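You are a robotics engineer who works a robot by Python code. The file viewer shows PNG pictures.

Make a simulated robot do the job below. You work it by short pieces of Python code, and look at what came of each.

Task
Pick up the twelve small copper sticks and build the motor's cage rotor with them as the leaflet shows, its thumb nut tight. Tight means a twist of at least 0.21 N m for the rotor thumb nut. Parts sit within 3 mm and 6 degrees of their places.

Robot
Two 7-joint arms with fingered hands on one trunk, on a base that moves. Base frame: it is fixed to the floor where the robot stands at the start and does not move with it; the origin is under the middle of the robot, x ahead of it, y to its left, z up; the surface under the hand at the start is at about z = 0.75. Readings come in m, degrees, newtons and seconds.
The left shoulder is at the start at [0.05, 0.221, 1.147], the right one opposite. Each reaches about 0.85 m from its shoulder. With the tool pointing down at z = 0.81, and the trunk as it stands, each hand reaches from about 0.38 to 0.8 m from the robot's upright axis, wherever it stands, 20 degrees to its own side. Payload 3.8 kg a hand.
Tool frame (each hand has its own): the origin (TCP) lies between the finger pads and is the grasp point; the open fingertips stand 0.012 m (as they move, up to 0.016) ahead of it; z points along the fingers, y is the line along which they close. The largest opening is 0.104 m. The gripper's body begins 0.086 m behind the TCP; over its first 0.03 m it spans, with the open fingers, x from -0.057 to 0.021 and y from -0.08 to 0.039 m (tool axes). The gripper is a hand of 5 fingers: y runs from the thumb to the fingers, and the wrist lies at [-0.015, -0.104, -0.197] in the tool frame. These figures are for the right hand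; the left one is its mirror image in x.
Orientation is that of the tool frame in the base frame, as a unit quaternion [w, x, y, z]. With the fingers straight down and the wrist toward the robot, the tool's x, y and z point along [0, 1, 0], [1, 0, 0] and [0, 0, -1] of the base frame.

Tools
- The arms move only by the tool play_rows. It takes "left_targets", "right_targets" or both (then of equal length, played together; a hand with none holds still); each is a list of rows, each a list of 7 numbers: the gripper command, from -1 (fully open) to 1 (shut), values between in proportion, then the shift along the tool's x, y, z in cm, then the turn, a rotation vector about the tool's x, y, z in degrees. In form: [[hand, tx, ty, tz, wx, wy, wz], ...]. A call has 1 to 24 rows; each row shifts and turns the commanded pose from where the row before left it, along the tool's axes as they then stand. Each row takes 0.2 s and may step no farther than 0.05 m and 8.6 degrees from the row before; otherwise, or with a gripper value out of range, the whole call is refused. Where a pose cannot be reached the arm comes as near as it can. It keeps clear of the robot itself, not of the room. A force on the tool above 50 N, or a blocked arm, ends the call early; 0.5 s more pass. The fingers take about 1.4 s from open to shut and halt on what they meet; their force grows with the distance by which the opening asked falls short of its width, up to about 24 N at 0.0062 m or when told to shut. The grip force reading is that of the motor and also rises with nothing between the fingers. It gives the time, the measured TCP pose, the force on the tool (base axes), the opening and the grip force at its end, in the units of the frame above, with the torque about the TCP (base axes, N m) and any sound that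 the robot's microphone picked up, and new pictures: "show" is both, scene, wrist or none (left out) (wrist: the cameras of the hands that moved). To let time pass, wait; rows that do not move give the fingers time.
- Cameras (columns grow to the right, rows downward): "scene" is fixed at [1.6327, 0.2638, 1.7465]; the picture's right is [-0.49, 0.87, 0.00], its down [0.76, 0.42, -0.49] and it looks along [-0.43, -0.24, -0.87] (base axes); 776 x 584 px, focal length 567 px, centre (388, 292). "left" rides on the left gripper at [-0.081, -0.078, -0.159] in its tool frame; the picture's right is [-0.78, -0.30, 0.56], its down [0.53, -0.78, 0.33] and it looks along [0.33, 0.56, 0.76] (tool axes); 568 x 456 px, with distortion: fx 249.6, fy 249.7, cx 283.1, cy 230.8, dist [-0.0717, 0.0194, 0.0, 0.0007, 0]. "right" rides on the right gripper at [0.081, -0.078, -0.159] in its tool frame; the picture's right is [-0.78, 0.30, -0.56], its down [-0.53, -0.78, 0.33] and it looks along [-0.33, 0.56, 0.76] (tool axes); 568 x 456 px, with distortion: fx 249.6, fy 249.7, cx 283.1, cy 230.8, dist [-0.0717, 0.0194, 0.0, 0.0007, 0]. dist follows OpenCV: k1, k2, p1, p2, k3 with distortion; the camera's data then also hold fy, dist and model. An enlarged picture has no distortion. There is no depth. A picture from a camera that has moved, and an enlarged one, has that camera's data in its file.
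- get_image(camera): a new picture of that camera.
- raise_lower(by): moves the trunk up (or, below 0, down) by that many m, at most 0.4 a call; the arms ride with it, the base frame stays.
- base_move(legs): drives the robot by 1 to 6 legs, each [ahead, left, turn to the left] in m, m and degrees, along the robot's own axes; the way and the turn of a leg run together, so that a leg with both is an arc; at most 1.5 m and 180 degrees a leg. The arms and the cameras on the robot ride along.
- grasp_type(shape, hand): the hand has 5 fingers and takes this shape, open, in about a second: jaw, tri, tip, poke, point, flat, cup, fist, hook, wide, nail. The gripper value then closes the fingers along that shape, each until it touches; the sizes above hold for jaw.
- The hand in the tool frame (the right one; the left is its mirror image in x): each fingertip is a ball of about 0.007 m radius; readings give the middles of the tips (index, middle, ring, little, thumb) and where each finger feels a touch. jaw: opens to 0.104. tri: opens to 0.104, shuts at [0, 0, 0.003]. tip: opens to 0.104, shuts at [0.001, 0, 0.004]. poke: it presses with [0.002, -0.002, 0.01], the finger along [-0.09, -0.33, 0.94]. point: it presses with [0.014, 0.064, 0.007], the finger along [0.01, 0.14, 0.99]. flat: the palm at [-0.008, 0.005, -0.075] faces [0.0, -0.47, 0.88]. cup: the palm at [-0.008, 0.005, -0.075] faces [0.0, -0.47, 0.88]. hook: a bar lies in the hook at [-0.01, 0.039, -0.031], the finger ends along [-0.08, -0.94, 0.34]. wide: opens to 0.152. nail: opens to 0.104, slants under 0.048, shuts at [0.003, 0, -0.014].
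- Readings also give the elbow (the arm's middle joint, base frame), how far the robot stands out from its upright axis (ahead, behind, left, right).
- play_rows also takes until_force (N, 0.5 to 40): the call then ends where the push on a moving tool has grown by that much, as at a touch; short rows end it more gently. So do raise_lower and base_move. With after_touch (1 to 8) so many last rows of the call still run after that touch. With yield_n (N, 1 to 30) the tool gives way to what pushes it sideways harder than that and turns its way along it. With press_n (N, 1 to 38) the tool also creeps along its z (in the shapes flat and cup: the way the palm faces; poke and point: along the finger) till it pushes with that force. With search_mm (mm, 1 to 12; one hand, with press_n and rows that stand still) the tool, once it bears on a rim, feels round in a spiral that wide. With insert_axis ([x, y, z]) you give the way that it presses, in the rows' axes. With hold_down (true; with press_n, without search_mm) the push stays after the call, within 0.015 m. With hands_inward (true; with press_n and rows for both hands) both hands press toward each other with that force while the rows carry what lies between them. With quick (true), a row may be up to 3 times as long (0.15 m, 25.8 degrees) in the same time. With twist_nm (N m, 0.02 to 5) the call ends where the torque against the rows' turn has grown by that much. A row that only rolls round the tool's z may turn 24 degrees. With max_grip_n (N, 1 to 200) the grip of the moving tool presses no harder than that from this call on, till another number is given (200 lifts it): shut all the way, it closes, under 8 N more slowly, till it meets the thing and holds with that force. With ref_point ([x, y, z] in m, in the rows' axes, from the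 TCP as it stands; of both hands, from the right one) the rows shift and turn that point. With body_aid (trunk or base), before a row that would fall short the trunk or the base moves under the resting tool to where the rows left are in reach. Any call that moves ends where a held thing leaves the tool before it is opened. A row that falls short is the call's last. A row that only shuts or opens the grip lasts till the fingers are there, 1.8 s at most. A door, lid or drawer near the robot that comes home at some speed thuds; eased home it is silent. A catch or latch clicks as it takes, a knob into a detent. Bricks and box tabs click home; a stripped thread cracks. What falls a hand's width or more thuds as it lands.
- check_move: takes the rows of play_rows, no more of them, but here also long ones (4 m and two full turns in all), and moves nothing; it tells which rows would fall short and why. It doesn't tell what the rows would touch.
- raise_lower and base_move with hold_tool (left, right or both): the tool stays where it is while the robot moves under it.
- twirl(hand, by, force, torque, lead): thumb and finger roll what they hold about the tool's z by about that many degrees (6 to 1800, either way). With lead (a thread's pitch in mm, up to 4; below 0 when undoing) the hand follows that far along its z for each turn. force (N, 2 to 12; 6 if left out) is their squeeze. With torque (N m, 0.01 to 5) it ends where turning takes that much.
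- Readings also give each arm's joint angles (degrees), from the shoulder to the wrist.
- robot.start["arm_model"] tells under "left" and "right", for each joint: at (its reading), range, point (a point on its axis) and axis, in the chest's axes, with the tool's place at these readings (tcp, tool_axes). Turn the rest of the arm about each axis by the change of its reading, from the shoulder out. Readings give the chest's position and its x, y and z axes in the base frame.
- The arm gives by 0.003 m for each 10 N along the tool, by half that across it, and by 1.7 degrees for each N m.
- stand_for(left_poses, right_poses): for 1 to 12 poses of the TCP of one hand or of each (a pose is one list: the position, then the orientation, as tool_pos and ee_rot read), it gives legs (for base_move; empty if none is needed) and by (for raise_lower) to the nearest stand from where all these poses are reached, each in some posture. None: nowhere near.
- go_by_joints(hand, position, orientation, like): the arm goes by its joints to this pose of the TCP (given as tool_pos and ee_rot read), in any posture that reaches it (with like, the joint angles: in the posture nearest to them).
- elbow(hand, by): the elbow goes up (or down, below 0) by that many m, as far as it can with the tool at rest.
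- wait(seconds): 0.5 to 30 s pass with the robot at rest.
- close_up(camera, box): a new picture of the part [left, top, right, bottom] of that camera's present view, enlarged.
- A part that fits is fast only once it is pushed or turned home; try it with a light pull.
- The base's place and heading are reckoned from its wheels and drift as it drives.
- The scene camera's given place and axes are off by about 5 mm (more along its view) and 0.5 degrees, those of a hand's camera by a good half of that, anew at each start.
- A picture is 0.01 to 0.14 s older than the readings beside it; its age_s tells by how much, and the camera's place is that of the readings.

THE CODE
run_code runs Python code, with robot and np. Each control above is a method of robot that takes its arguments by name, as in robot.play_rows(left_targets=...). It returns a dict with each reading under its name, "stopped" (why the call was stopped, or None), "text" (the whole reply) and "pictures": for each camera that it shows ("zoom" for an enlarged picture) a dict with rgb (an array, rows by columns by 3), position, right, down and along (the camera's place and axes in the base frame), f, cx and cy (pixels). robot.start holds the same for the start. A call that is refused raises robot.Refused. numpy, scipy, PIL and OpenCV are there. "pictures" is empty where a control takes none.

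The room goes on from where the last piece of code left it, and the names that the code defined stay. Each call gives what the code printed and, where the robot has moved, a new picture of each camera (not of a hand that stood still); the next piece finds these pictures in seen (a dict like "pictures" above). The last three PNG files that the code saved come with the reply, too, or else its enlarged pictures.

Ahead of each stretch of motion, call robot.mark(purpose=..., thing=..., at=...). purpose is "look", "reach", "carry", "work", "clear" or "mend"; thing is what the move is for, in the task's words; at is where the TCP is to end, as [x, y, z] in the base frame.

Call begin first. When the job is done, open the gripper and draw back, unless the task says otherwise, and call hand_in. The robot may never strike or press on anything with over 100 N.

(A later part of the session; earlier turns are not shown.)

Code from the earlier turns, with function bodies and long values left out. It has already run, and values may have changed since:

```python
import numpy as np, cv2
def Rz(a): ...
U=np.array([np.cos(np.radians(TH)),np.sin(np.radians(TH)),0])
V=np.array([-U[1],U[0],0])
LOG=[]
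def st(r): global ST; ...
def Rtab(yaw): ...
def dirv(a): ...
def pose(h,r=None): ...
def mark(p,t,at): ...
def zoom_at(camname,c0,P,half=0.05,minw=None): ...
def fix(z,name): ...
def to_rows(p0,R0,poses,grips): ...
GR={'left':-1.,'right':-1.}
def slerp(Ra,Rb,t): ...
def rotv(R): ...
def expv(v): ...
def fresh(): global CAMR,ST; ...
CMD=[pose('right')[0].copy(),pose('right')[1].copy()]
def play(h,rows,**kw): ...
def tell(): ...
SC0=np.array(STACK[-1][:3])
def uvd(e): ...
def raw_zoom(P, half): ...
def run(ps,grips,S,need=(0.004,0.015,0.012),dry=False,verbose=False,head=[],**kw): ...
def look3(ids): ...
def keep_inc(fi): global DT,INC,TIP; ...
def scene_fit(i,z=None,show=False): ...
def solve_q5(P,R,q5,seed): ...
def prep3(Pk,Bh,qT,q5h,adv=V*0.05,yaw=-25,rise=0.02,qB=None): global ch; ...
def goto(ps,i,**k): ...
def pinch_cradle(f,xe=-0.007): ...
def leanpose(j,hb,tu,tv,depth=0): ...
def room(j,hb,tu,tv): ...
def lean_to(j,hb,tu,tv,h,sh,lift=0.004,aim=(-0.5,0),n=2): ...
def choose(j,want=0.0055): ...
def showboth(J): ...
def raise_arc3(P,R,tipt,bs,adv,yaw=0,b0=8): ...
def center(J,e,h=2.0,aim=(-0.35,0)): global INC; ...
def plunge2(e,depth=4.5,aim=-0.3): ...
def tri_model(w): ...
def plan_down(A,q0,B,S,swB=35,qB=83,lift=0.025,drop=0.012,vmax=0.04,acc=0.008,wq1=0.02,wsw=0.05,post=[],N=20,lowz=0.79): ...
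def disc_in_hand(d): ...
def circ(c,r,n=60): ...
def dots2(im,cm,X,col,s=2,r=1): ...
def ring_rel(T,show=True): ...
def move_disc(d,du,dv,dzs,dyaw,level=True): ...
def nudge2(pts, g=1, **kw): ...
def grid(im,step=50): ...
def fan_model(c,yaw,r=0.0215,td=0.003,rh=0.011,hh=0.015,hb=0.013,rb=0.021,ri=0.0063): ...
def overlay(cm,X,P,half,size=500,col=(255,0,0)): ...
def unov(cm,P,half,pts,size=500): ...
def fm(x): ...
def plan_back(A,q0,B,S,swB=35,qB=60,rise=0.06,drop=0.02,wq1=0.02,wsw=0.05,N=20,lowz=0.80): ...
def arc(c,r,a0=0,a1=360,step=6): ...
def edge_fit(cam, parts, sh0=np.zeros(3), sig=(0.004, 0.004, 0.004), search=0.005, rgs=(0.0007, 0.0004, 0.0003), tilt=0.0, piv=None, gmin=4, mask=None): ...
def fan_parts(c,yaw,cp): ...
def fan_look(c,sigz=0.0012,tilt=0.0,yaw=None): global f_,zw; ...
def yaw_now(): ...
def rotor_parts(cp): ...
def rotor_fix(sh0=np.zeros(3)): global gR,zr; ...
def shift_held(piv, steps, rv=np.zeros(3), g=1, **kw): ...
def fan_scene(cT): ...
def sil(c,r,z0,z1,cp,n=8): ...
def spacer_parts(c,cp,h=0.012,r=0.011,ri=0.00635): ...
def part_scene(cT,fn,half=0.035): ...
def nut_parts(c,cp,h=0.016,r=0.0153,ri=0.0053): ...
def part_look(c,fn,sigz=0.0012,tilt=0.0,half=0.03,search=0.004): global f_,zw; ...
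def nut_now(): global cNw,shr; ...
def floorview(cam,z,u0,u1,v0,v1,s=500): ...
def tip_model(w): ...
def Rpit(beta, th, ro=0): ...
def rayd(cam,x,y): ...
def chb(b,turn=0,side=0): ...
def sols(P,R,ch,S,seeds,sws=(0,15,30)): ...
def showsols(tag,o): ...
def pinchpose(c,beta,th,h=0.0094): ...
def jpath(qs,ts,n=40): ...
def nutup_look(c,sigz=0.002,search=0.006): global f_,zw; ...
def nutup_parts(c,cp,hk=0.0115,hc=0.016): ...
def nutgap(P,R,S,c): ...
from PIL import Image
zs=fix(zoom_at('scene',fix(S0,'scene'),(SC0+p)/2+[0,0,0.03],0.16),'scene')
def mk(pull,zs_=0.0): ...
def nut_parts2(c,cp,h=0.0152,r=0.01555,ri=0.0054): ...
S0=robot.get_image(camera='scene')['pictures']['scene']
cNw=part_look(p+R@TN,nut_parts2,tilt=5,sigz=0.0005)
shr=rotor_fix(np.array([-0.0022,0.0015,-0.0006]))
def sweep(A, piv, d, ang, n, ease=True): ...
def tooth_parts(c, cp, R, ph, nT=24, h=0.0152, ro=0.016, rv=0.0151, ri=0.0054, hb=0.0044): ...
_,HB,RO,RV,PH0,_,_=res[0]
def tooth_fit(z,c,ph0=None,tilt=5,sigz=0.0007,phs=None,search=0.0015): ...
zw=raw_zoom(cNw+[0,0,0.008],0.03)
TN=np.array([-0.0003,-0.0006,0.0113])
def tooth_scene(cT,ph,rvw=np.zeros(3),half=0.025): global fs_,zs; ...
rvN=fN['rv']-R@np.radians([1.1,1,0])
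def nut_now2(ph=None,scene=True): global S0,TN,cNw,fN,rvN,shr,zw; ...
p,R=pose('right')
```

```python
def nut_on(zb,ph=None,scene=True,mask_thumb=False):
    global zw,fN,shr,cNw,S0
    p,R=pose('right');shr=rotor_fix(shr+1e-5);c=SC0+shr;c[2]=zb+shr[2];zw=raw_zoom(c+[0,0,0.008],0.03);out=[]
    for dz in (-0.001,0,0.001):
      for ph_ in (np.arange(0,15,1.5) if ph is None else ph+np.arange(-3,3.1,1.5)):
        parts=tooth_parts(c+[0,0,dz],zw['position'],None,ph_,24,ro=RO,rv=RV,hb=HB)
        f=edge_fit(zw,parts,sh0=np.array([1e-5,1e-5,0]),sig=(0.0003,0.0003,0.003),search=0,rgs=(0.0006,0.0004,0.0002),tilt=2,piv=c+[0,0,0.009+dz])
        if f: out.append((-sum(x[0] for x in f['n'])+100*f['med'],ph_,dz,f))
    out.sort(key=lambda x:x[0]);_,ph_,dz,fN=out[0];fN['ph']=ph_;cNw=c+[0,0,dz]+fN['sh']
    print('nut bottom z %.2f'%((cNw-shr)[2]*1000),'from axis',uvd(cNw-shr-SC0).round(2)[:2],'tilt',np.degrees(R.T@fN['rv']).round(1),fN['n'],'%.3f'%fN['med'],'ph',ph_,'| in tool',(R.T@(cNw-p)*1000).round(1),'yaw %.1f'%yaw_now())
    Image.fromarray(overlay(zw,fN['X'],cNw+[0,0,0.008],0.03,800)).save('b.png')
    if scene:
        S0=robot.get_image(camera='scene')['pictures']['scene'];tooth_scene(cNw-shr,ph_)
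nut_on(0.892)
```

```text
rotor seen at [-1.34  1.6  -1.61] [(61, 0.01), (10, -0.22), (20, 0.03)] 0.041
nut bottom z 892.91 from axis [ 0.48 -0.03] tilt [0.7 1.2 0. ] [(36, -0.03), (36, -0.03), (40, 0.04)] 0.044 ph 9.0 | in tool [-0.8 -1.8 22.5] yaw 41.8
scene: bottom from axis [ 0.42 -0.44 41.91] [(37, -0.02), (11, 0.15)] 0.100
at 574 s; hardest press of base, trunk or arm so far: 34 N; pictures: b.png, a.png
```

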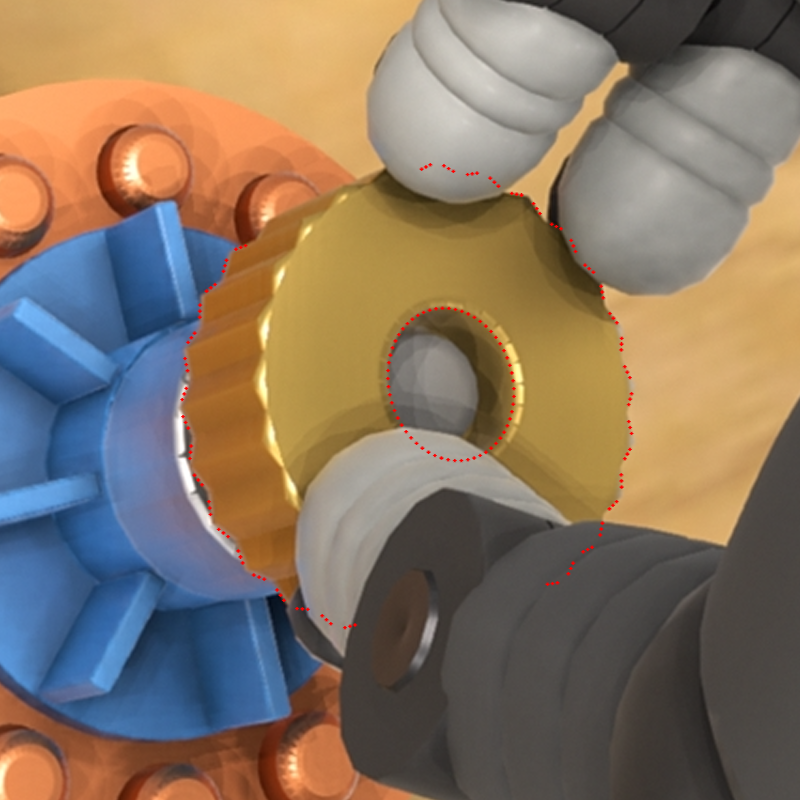

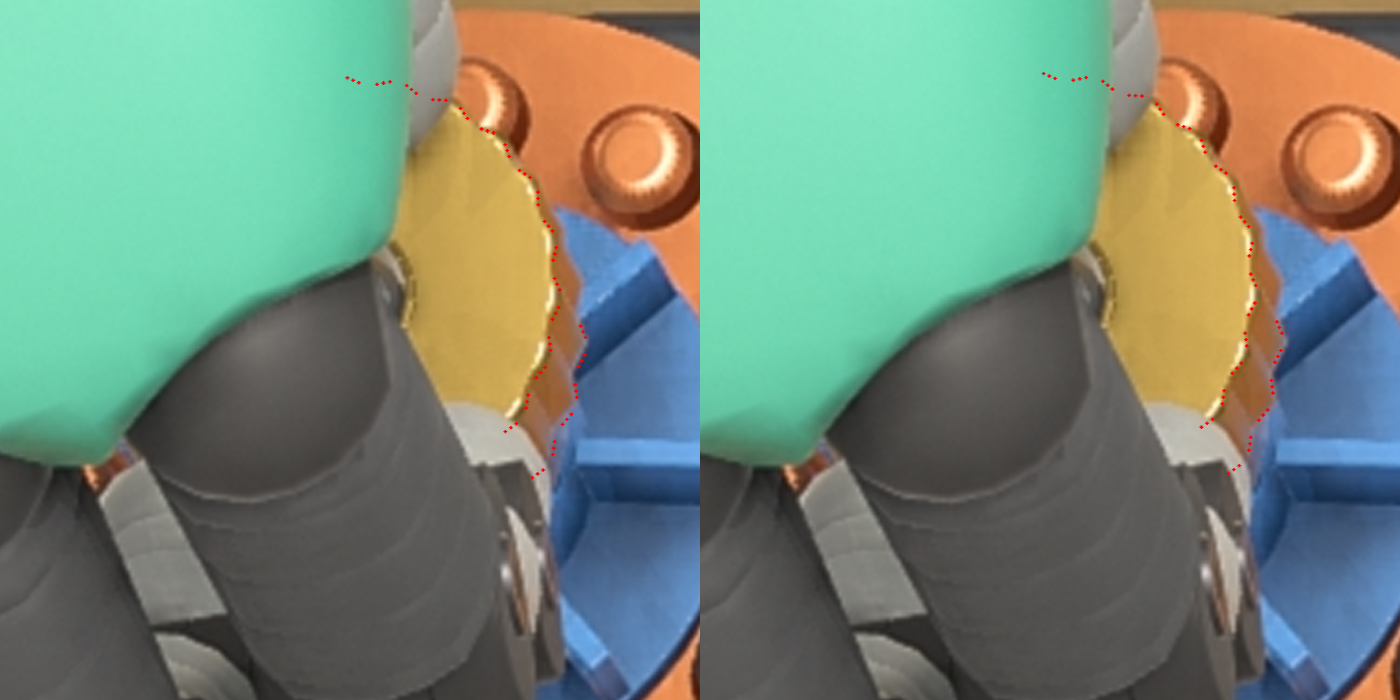

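```python
for i in (199,200,201,207,208): print(LOG[i]['right_opening'],LOG[i]['right_fingertips'][0],LOG[i]['right_fingertips'][4],LOG[i]['right_touch'])
p,R=pose('right')
mark('reach','rotor thumb nut',p+[0,0,-0.009])
r=st(robot.grasp_type(shape='tip',hand='right'));GR['right']=-1;fresh();tell()
nut_on(0.893,9,scene=False)
print(ST['right_fingertips'])
```

```text
Traceback (most recent call last):
  File "code388", line 2, in <module>
    for i in (199,200,201,207,208): print(LOG[i]['right_opening'],LOG[i]['right_fingertips'][0],LOG[i]['right_fingertips'][4],LOG[i]['right_touch'])
                                                                                                                              ~~~~~~^^^^^^^^^^^^^^^
KeyError: 'right_touch'
at 574 s; hardest press of base, trunk or arm so far: 34 N; pictures: none, as the robot has not moved
```

```python
for i in (199,200,201,207,208): print(LOG[i]['right_opening'],LOG[i]['right_fingertips'][0],LOG[i]['right_fingertips'][4],LOG[i].get('right_touch'))
p,R=pose('right')
mark('reach','rotor thumb nut',p+[0,0,-0.009])
r=st(robot.grasp_type(shape='tip',hand='right'));GR['right']=-1;fresh();tell()
nut_on(0.893,9,scene=False)
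print(ST['right_fingertips'])
```

```text
0.0478 [-0.0004, 0.0305, 0.0039] [-0.0002, -0.0309, 0.0028] None
0.0269 [0.0015, 0.0185, 0.0042] [0.0001, -0.0205, 0.0033] [[0.0002, 0.0149, 0.0042], None, None, None, [-0.0007, -0.0161, 0.0036]]
0.0266 [0.0015, 0.0185, 0.0042] [0.0001, -0.0205, 0.0033] [[-0.0003, 0.014, 0.0041], None, None, None, [-0.0012, -0.015, 0.0037]]
0.0478 [0.0004, 0.0311, 0.0046] [-0.0005, -0.0325, 0.0028] [None, None, None, None, [-0.0047, -0.0347, 0.0123]]
0.0259 [0.0002, 0.0177, 0.0034] [0.0008, -0.023, 0.0031] [[-0.0012, 0.0146, 0.0053], None, None, None, [0.0019, -0.0183, 0.0036]]
 t 574.5 None F [0.4, -0.3, 0.7] None op 0.0984 gf 0.1 tips [[0.0007, 0.0585, 0.0026], [-0.0011, -0.0577, 0.0021]] [array([1.2817, 0.6222, 0.9106]), array([1.1963, 0.5434, 0.9103])] touch None
  rotor seen at [-2.17  2.64 -2.2 ] [(64, 0.01), (12, -0.21), (21, 0.05)] 0.050
nut bottom z 892.74 from axis [ 0.66 -0.03] tilt [0.9 1.2 0. ] [(66, -0.01), (47, -0.02), (57, 0.0)] 0.034 ph 9.0 | in tool [-1.3 -1.3 22.2] yaw 41.8
[[0.0007, 0.0585, 0.0026], [-0.009, -0.0039, -0.0461], [-0.0247, -0.0071, -0.0559], [-0.0368, -0.0082, -0.0618], [-0.0011, -0.0577, 0.0021]]
at 575 s; hardest press of base, trunk or arm so far: 34 N; pictures: scene, right, b.png
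```

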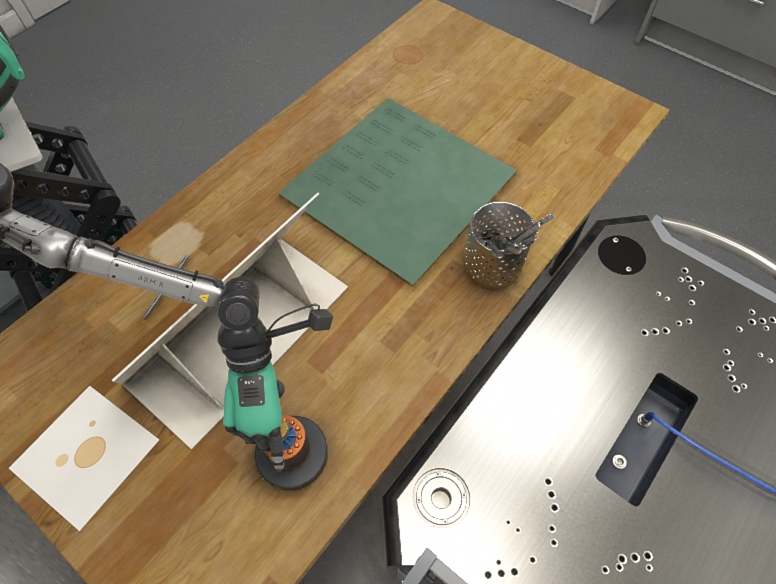

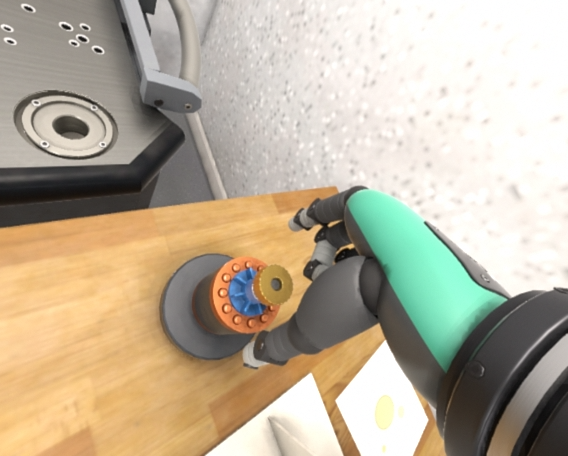

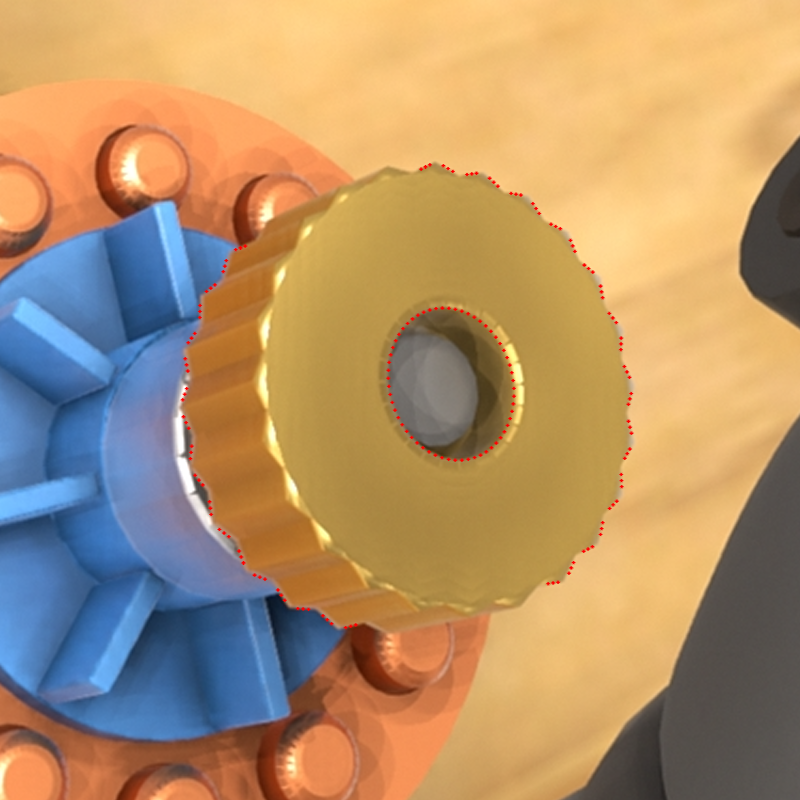

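```python
p,R=pose('right');d=np.array([-1.4,-0.5,8.9])/1000
mark('reach','rotor thumb nut',p+R@d)
ps=[(p+R@d*t,R) for t in (0.2,0.5,0.8,1,1)]
r=play('right',to_rows(p,R,ps,[-0.6,-0.25,0.05,0.22,0.22]),max_grip_n=200);tell()
nut_on(0.893,9,scene=False)
print(ST['right_fingertips'])
```

```text
track [-0.2688  1.1667 -0.4198] [-0.0289  0.0222 -0.1061]
 t 576.0 None F [0.2, -0.1, 0.3] None op 0.041 gf 0.0 tips [[-0.0002, 0.0281, 0.0043], [0.0008, -0.0306, 0.0032]] [array([1.2614, 0.6   , 0.9004]), array([1.2169, 0.5617, 0.9011])] touch None
  rotor seen at [-1.36  2.01 -1.9 ] [(52, 0.01), (9, -0.25), (22, 0.04)] 0.055
nut bottom z 892.86 from axis [0.6  0.01] tilt [0.6 1.1 0. ] [(66, -0.01), (47, -0.01), (53, -0.02)] 0.033 ph 9.0 | in tool [-0.1 -1.5 13.6] yaw 41.7
[[-0.0002, 0.0281, 0.0043], [-0.0091, -0.0036, -0.0473], [-0.0249, -0.007, -0.0548], [-0.036, -0.0089, -0.0606], [0.0008, -0.0306, 0.0032]]
at 576 s; hardest press of base, trunk or arm so far: 34 N; pictures: scene, right, b.png
```

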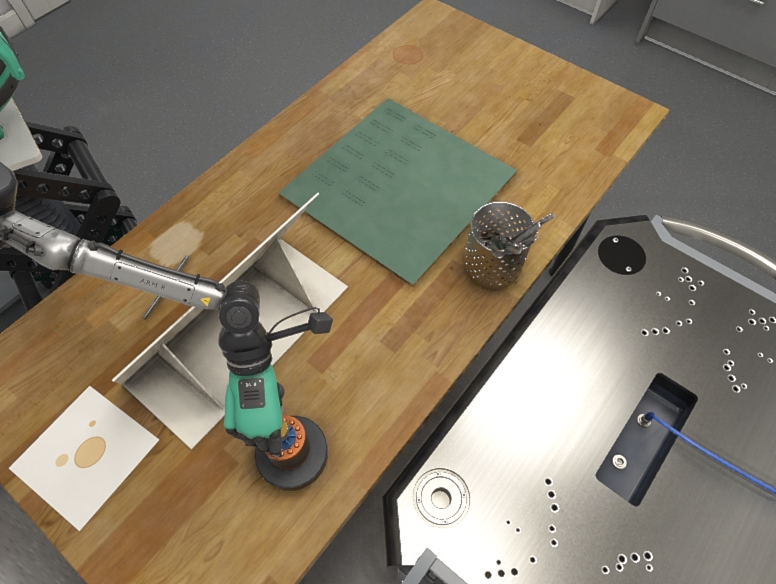

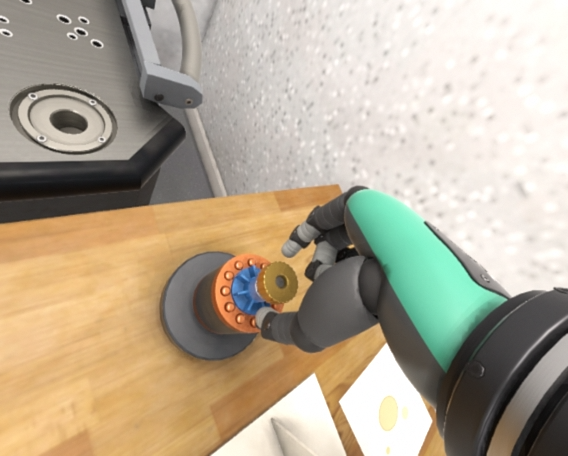

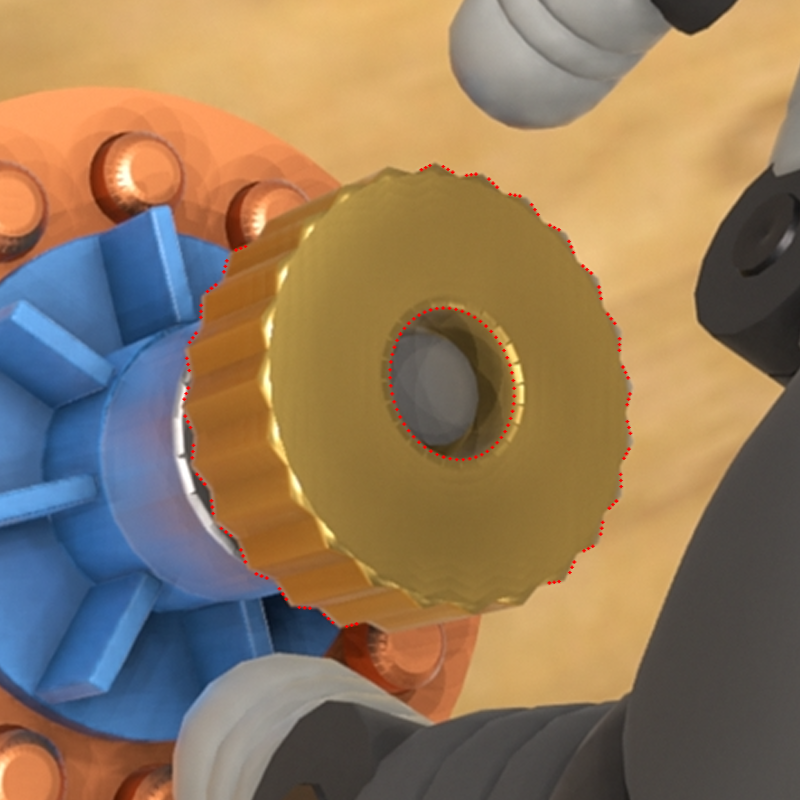

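```python
p,R=pose('right')
mark('work','rotor thumb nut',p+[0,0,-0.0015])
r=st(robot.twirl(hand='right',by=360,force=6,torque=0.15,lead=1.5));fresh();tell();print(r['text'][:600])
nut_on(0.892,None,scene=False)
```

```text
t 598.9 None F [-0.2, 0.6, 0.2] [-0.21, -0.12, 0.07] op 0.0317 gf 0.1 tips [[0.0069, 0.0221, 0.0039], [-0.0085, -0.0258, 0.0038]] [array([1.2515, 0.6018, 0.8991]), array([1.226 , 0.5583, 0.8988])] touch None
   ['fingers rolled: 360.0', 'strokes: 10']
clock: 598.9
left_tool_pos: [0.7686, -0.7971, 1.0405]
left_ee_rot: [0.001, -0.515, 0.857, -0.001]
left_force: [0.4, -0.4, 0.6]
left_mean force: [0.02, 0.19, -0.01]
left_ft_torque: [0.02, 0.0, 0.02]
left_opening: 0.1037
left_gripper_force: 0.0
left_shape: jaw
left_fingertips: [[-0.0057, 0.0587, 0.0031], [0.0111, 0.0594, 0.0033], [0.0285, 0.0599, -0.0006], [0.043, 0.0565, -0.0187], [-0.0002, -0.059, 0.0015]]
left_joint angles: [46.6, 42.9, -25.1, 120.0, 41.3, -100.2, 38.4]
left_elbow: [0.9326, -1.1137, 1.0477]
right_tool_pos: [1.5413, -0.0294, 0.9031]
right_ee_rot: [-0.001, 0.484, 0.875, 0.004]

  rotor seen at [-2.16  2.14 -2.27] [(56, 0.02), (10, -0.23), (20, 0.02)] 0.049
nut bottom z 890.80 from axis [ 0.59 -0.01] tilt [0.9 1.2 0. ] [(66, -0.01), (49, -0.01), (58, 0.02)] 0.025 ph 10.5 | in tool [-0.3 -1.8 14.3] yaw 41.8
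at 599 s; hardest press of base, trunk or arm so far: 34 N; pictures: scene, right, b.png
```

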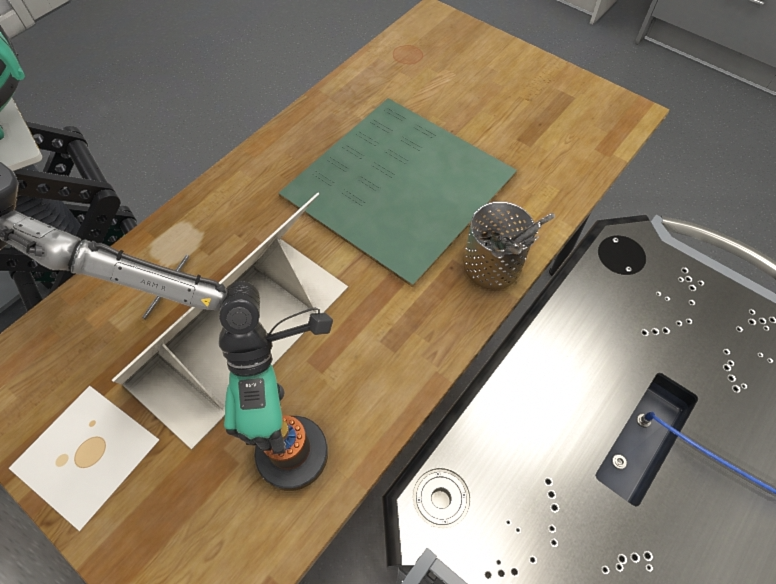

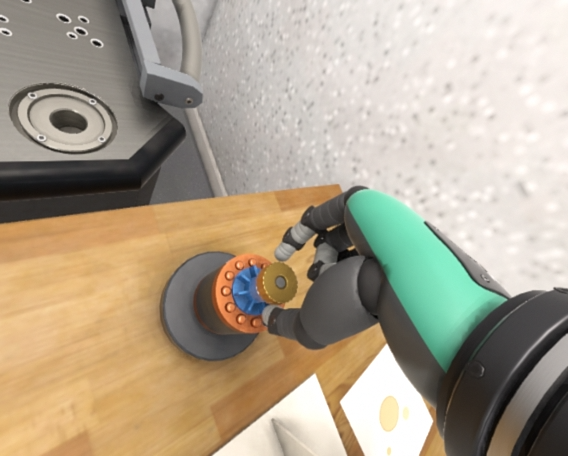

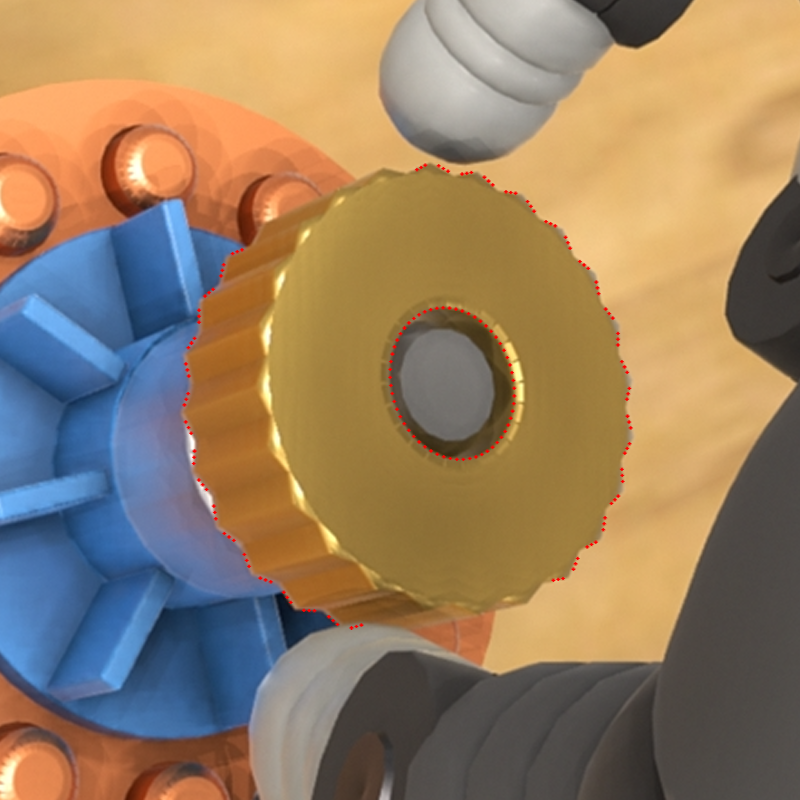

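```python
p,R=pose('right')
mark('work','rotor thumb nut',p+[0,0,-0.004])
r=st(robot.twirl(hand='right',by=950,force=7,torque=0.29,lead=2.0));fresh();tell()
print({k:v for k,v in r.items() if not k.startswith(('left_','chest')) and k not in('text','pictures')})
nut_on(0.8875,None,scene=False)
```

```text
t 664.0 None F [0.7, 0.1, -0.3] [0.4, -1.61, -0.17] op 0.0386 gf 0.1 tips [[-0.0001, 0.0266, 0.0029], [-0.0005, -0.0255, 0.0027]] [array([1.2679, 0.5854, 0.8952]), array([1.2213, 0.5622, 0.8951])] touch None
   ['fingers rolled: 950.0', 'strokes: 24']
{'stopped': None, 'clock': 664.0, 'right_tool_pos': [1.5434, -0.0394, 0.8982], 'right_ee_rot': [-0.001, 0.601, 0.799, 0.003], 'right_force': [0.7, 0.1, -0.3], 'right_mean force': [0.4, -1.61, -0.17], 'right_ft_torque': [0.01, -0.01, 0.03], 'right_opening': 0.0386, 'right_gripper_force': 0.1, 'right_shape': 'tip', 'right_fingertips': [[-0.0001, 0.0266, 0.0029], [-0.0093, -0.0036, -0.0476], [-0.0254, -0.0065, -0.0557], [-0.0357, -0.0077, -0.0616], [-0.0005, -0.0255, 0.0027]], 'right_joint angles': [35.8, 99.7, -66.0, 60.5, 76.9, -71.5, 108.0], 'right_elbow': [1.522, -0.3803, 1.223], 'trunk travel left (down, up)': [-0.271, 0.185], 'robot x, y, heading': [1.3071, -0.8457, 151.8], 'stands out': [0.577, 0.374, 0.49, 0.868], 'hardest press of base, trunk or arm so far': '34 N', 'stops so far': 2, 'fingers rolled': 950.0, 'strokes': 24}
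  rotor seen at [-1.63  2.84 -1.71] [(53, 0.03), (9, -0.22), (21, 0.04)] 0.049
nut bottom z 886.48 from axis [ 0.63 -0.16] tilt [1.  0.5 0. ] [(68, -0.01), (50, -0.01), (26, 0.01)] 0.028 ph 9.0 | in tool [ 8.7 -1.3 13.2] yaw 26.0
at 664 s; hardest press of base, trunk or arm so far: 34 N; pictures: scene, right, b.png
```

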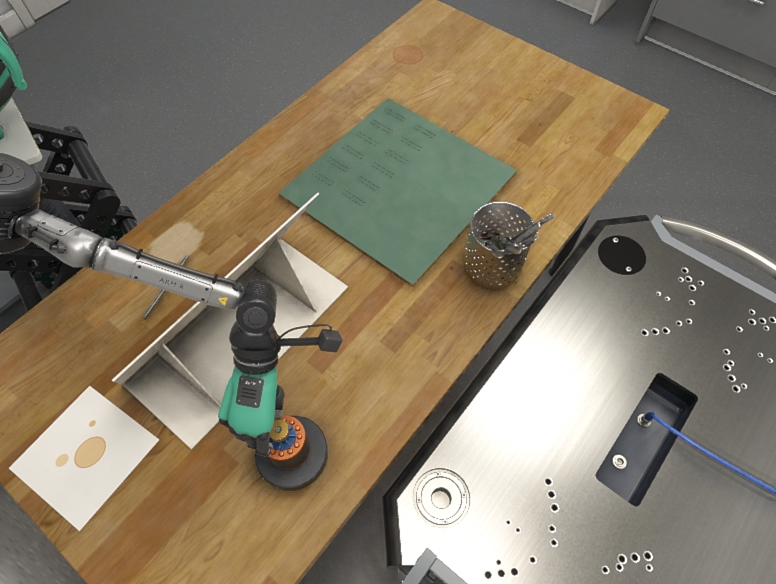

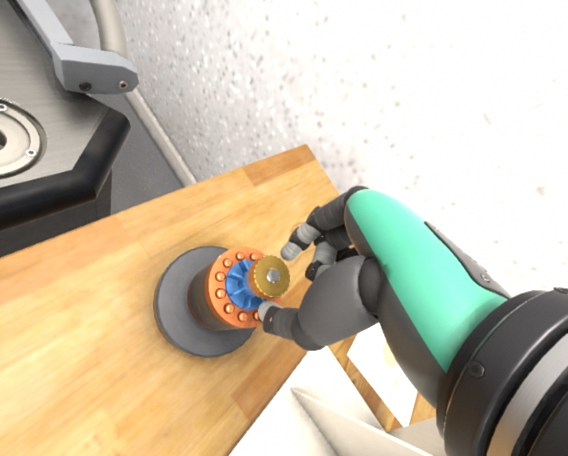

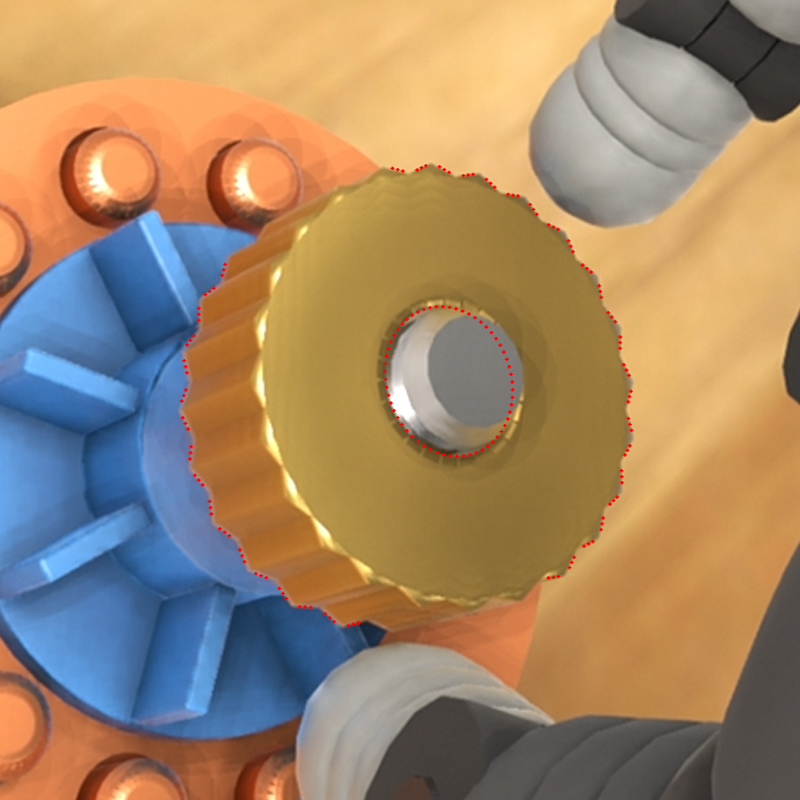

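```python
print(r['text'])
S0=robot.get_image(camera='scene')['pictures']['scene'];tooth_scene(cNw-shr,9,half=0.05)
```

```text
clock: 664.0
left_tool_pos: [0.7686, -0.7971, 1.0405]
left_ee_rot: [0.001, -0.515, 0.857, -0.001]
left_force: [0.3, -0.3, -0.4]
left_mean force: [0.05, 0.05, 0.09]
left_ft_torque: [0.0, 0.03, 0.03]
left_opening: 0.1037
left_gripper_force: 0.2
left_shape: jaw
left_fingertips: [[-0.0057, 0.0587, 0.0031], [0.0111, 0.0594, 0.0033], [0.0285, 0.0599, -0.0006], [0.043, 0.0565, -0.0187], [-0.0002, -0.059, 0.0015]]
left_joint angles: [46.6, 42.9, -25.1, 120.0, 41.2, -100.2, 38.4]
left_elbow: [0.9326, -1.1137, 1.0477]
right_tool_pos: [1.5434, -0.0394, 0.8982]
right_ee_rot: [-0.001, 0.601, 0.799, 0.003]
right_force: [0.7, 0.1, -0.3]
right_mean force: [0.4, -1.61, -0.17]
right_ft_torque: [0.01, -0.01, 0.03]
right_opening: 0.0386
right_gripper_force: 0.1
right_shape: tip
right_fingertips: [[-0.0001, 0.0266, 0.0029], [-0.0093, -0.0036, -0.0476], [-0.0254, -0.0065, -0.0557], [-0.0357, -0.0077, -0.0616], [-0.0005, -0.0255, 0.0027]]
right_joint angles: [35.8, 99.7, -66.0, 60.5, 76.9, -71.5, 108.0]
right_elbow: [1.522, -0.3803, 1.223]
trunk travel left (down, up): [-0.271, 0.185]
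robot x, y, heading: [1.3071, -0.8457, 151.8]
stands out: [0.577, 0.374, 0.49, 0.868]
chest position: [1.3106, -0.851, 1.2005]
chest axes: [[-0.8783, 0.4694, -0.0912], [-0.4713, -0.882, 0.0001], [-0.0804, 0.0431, 0.9958]]
hardest press of base, trunk or arm so far: 34 N
stops so far: 2
fingers rolled: 950.0
strokes: 24
scene: bottom from axis [ 0.4  -0.53 35.46] [(44, -0.03), (9, 0.14)] 0.070
at 664 s; hardest press of base, trunk or arm so far: 34 N; pictures: a.png
```

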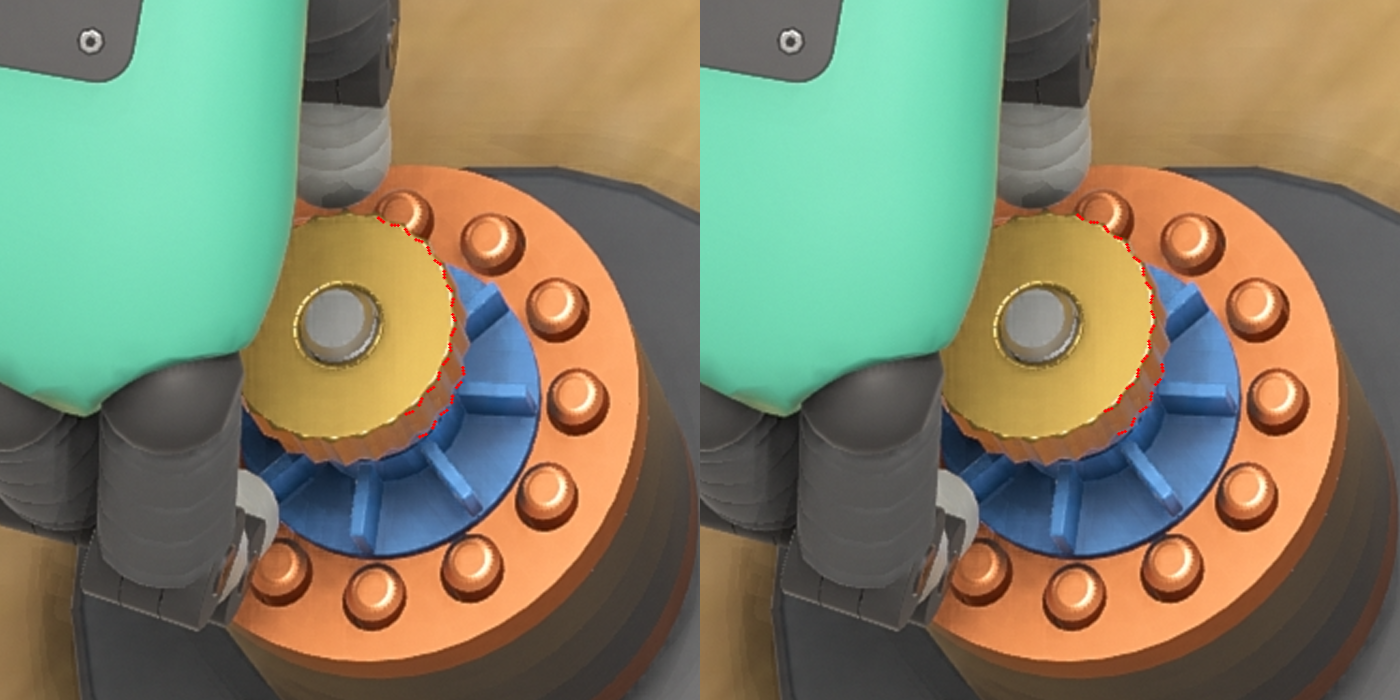

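```python
PH_before=(fN['ph'],yaw_now());ZBEF=zw
p,R=pose('right');R2=Rz(30)@R;p2=cNw-R2@np.array([-0.0003,-0.0007,0.0135])
mark('reach','rotor thumb nut',p2)
r=st(robot.grasp_type(shape='tri',hand='right'));GR['right']=-1;fresh();tell()
p,R=pose('right')
ts=(0.1,0.3,0.53,0.76,0.93,1,1)
ps=[(p+(p2-p)*min(1,t*1.25),slerp(R,R2,t)) for t in ts]
r=run(ps,[-0.85,-0.65,-0.4,-0.15,0.05,0.15,0.15],tri_model(0.045));tell()
nut_on(0.8865,9,scene=False);print(ST['right_fingertips'],ST.get("right joints allow a turn about the tool's z of"))
```

```text
t 664.9 None F [0.9, 0.4, -0.6] None op 0.0949 gf 0.1 tips [[0.0071, 0.0589, 0.0029], [-0.0003, -0.0588, 0.0014]] [array([1.2938, 0.6062, 0.8954]), array([1.1913, 0.5478, 0.8962])] touch None
q[ 36 108 -75  71  78 -47  90] sw  45 err0.000 marg 39(j2) dq  6 fore0.089 leaf0.070 cup0.321 arb0.009 low0.886 7
  track [ 6.9213 -7.0552 -7.7209] [  0.2126   0.046  -16.1491]
 t 667.1 None F [0.4, 0.1, 0.8] None op 0.039 gf 0.0 tips [[0.008, 0.0267, 0.0037], [0.0, -0.0247, 0.0036]] [array([1.2491, 0.6061, 0.8942]), array([1.2268, 0.5591, 0.8937])] touch None
  rotor seen at [-1.77  0.82 -2.61] [(52, 0.02), (10, -0.21), (20, 0.01)] 0.059
nut bottom z 886.75 from axis [0.6 0.1] tilt [1.  0.8 0. ] [(66, -0.01), (37, -0.01), (26, -0.01)] 0.023 ph 9.0 | in tool [ 1.3 -1.3 13.4] yaw 55.7
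[[0.008, 0.0267, 0.0037], [-0.0095, 0.0268, 0.0024], [-0.0252, -0.0075, -0.0559], [-0.0357, -0.0077, -0.0616], [0.0, -0.0247, 0.0036]] [50.0, -30.0]
at 667 s; hardest press of base, trunk or arm so far: 34 N; pictures: scene, right, b.png
```

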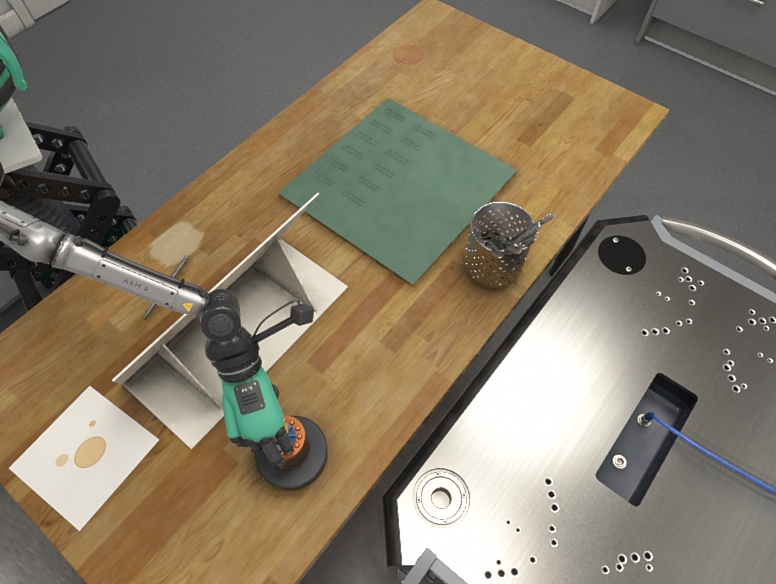

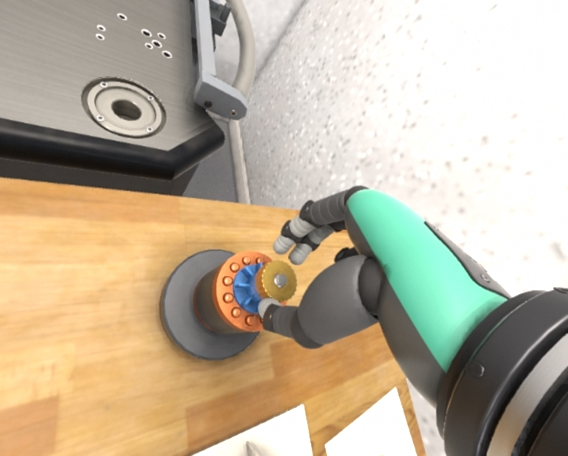

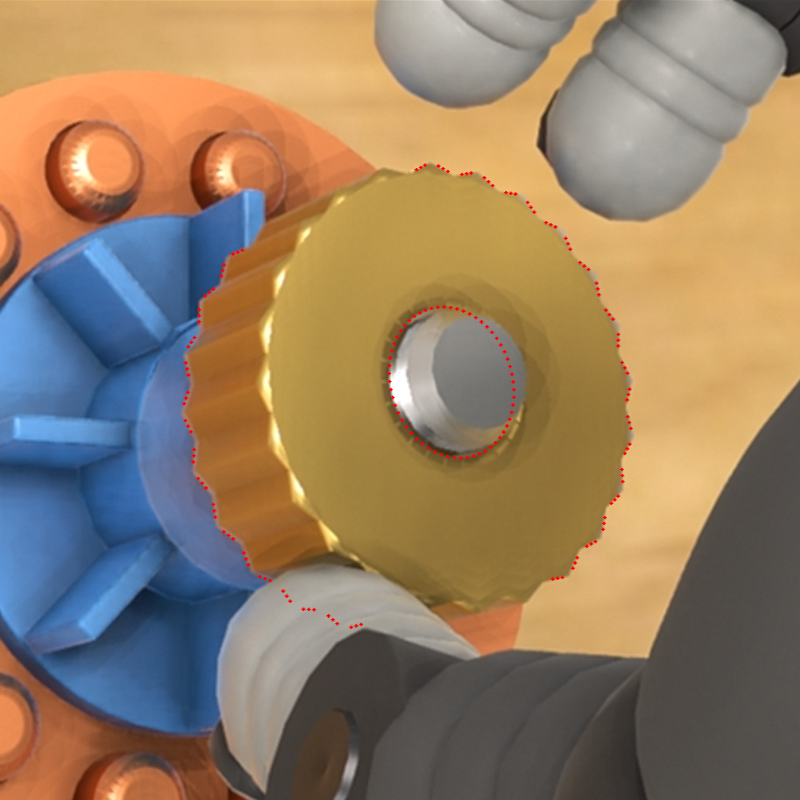

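```python
p,R=pose('right');CMD[0]=p.copy();CMD[1]=R.copy()
mark('work','rotor thumb nut',p+R@np.array([0.0014,-0.0003,0]))
r=play('right',[[0.3,0.13,-0.03,0,0,0,0],[1,0,0,0,0,0,0],[1,0,0,0,0,0,0],[1,0,0,0,0,0,0]],max_grip_n=20);tell();print(ST['right_ft_torque'],ST['right_fingertips'])
nut_on(0.8865,9,scene=False)
```

```text
track [ 1.061   2.5094 -0.7053] [ 0.0011 -0.1524 -0.0615]
 t 669.0 None F [0.3, 0.3, 0.3] [0.88, 0.86, 0.38] op 0.0243 gf 13.9 tips [[0.0086, 0.017, 0.0041], [0.0001, -0.0233, 0.0036]] [array([1.243 , 0.6014, 0.893 ]), array([1.2273, 0.5634, 0.893 ])] touch [[0.008, 0.0124, 0.0036], [-0.0071, 0.0114, 0.0029], None, None, [0.0, -0.018, 0.0036]]
[0.0, -0.03, -0.01] [[0.0086, 0.017, 0.0041], [-0.0078, 0.017, 0.0034], [-0.025, -0.0073, -0.0595], [-0.0366, -0.0073, -0.066], [0.0001, -0.0233, 0.0036]]
  rotor seen at [-0.78  3.11 -3.52] [(55, 0.02), (5, -0.23), (19, 0.02)] 0.042
nut bottom z 886.77 from axis [0.59 0.12] tilt [0.8 0.8 0. ] [(55, -0.01), (39, -0.01), (26, -0.01)] 0.028 ph 9.0 | in tool [ 0.  -1.2 13.6] yaw 55.6
at 669 s; hardest press of base, trunk or arm so far: 34 N; pictures: scene, right, b.png
```

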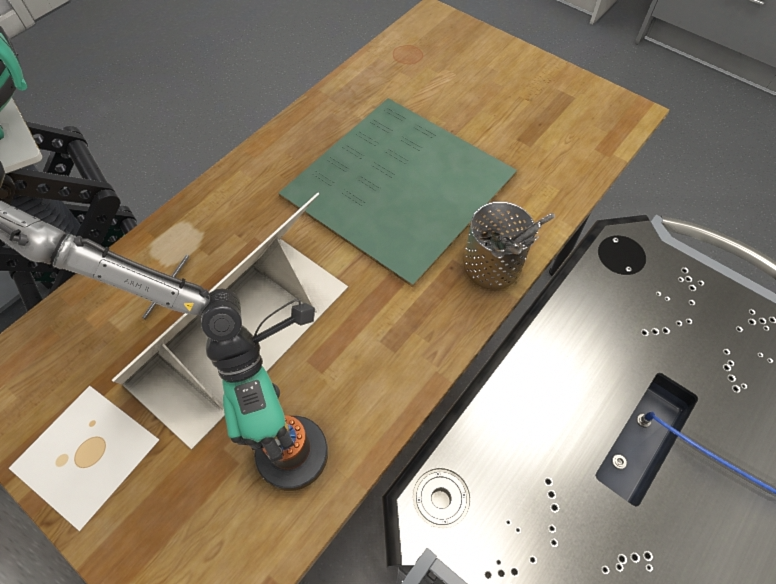

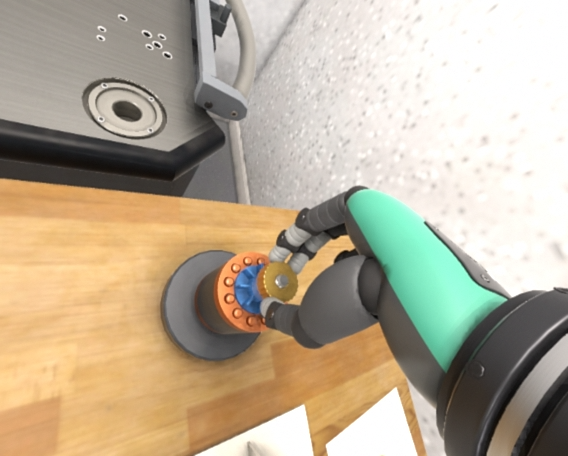

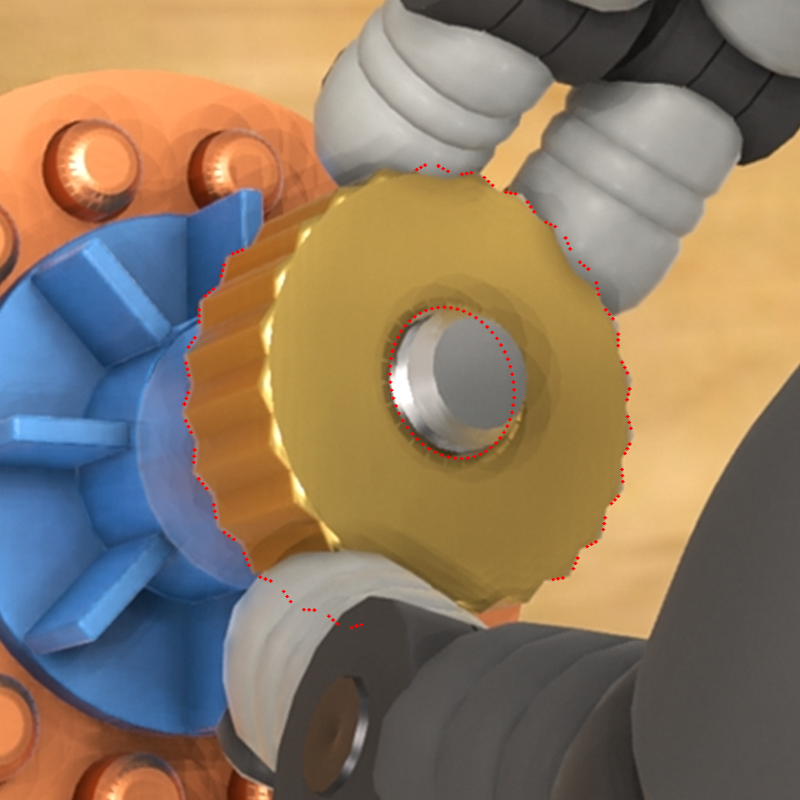

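```python
p,R=pose('right')
mark('work','rotor thumb nut',p)
def tighten(n,step,tw):
    r=st(robot.play_rows(right_targets=[[1,0,0,0,0,0,step]]*n,twist_nm=tw,ref_point=[0,-0.0012,0]));fresh();tell();print('torque',ST['right_ft_torque'],ST['right_fingertips'],'yaw',yaw_now())
    return r
r=tighten(20,1.5,0.28)
nut_on(0.8865,None,scene=False)
```

```text
t 676.1 stopped in row 20 (right hand): the torque grew by the amount asked; the commanded pose is now the measured one F [-0.3, 2.7, 0.7] None op 0.0207 gf 19.7 tips [[0.0096, 0.0138, 0.0044], [-0.0004, -0.022, 0.0031]] [array([1.2477, 0.5977, 0.8935]), array([1.2207, 0.572 , 0.8944])] touch [[0.0072, 0.0112, 0.004], [-0.007, 0.0136, 0.0035], None, None, [0.0003, -0.0166, 0.0031]]
   ['stopped in row 20 (right hand): the torque grew by the amount asked; the commanded pose is now the measured one']
torque [0.0, 0.02, 0.24] [[0.0096, 0.0138, 0.0044], [-0.0083, 0.0181, 0.0038], [-0.0245, -0.0049, -0.0655], [-0.0368, -0.006, -0.0707], [-0.0004, -0.022, 0.0031]] yaw 28.019866635353544
  rotor seen at [-0.16  2.3  -2.67] [(54, 0.02), (7, -0.24), (22, 0.03)] 0.041
nut bottom z 886.64 from axis [ 0.51 -0.16] tilt [1.2 0.9 0. ] [(55, -0.03), (36, -0.02), (32, 0.02)] 0.048 ph 3.0 | in tool [-2.2 -0.7 13.7] yaw 28.0
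at 676 s; hardest press of base, trunk or arm so far: 34 N; pictures: scene, right, b.png
```

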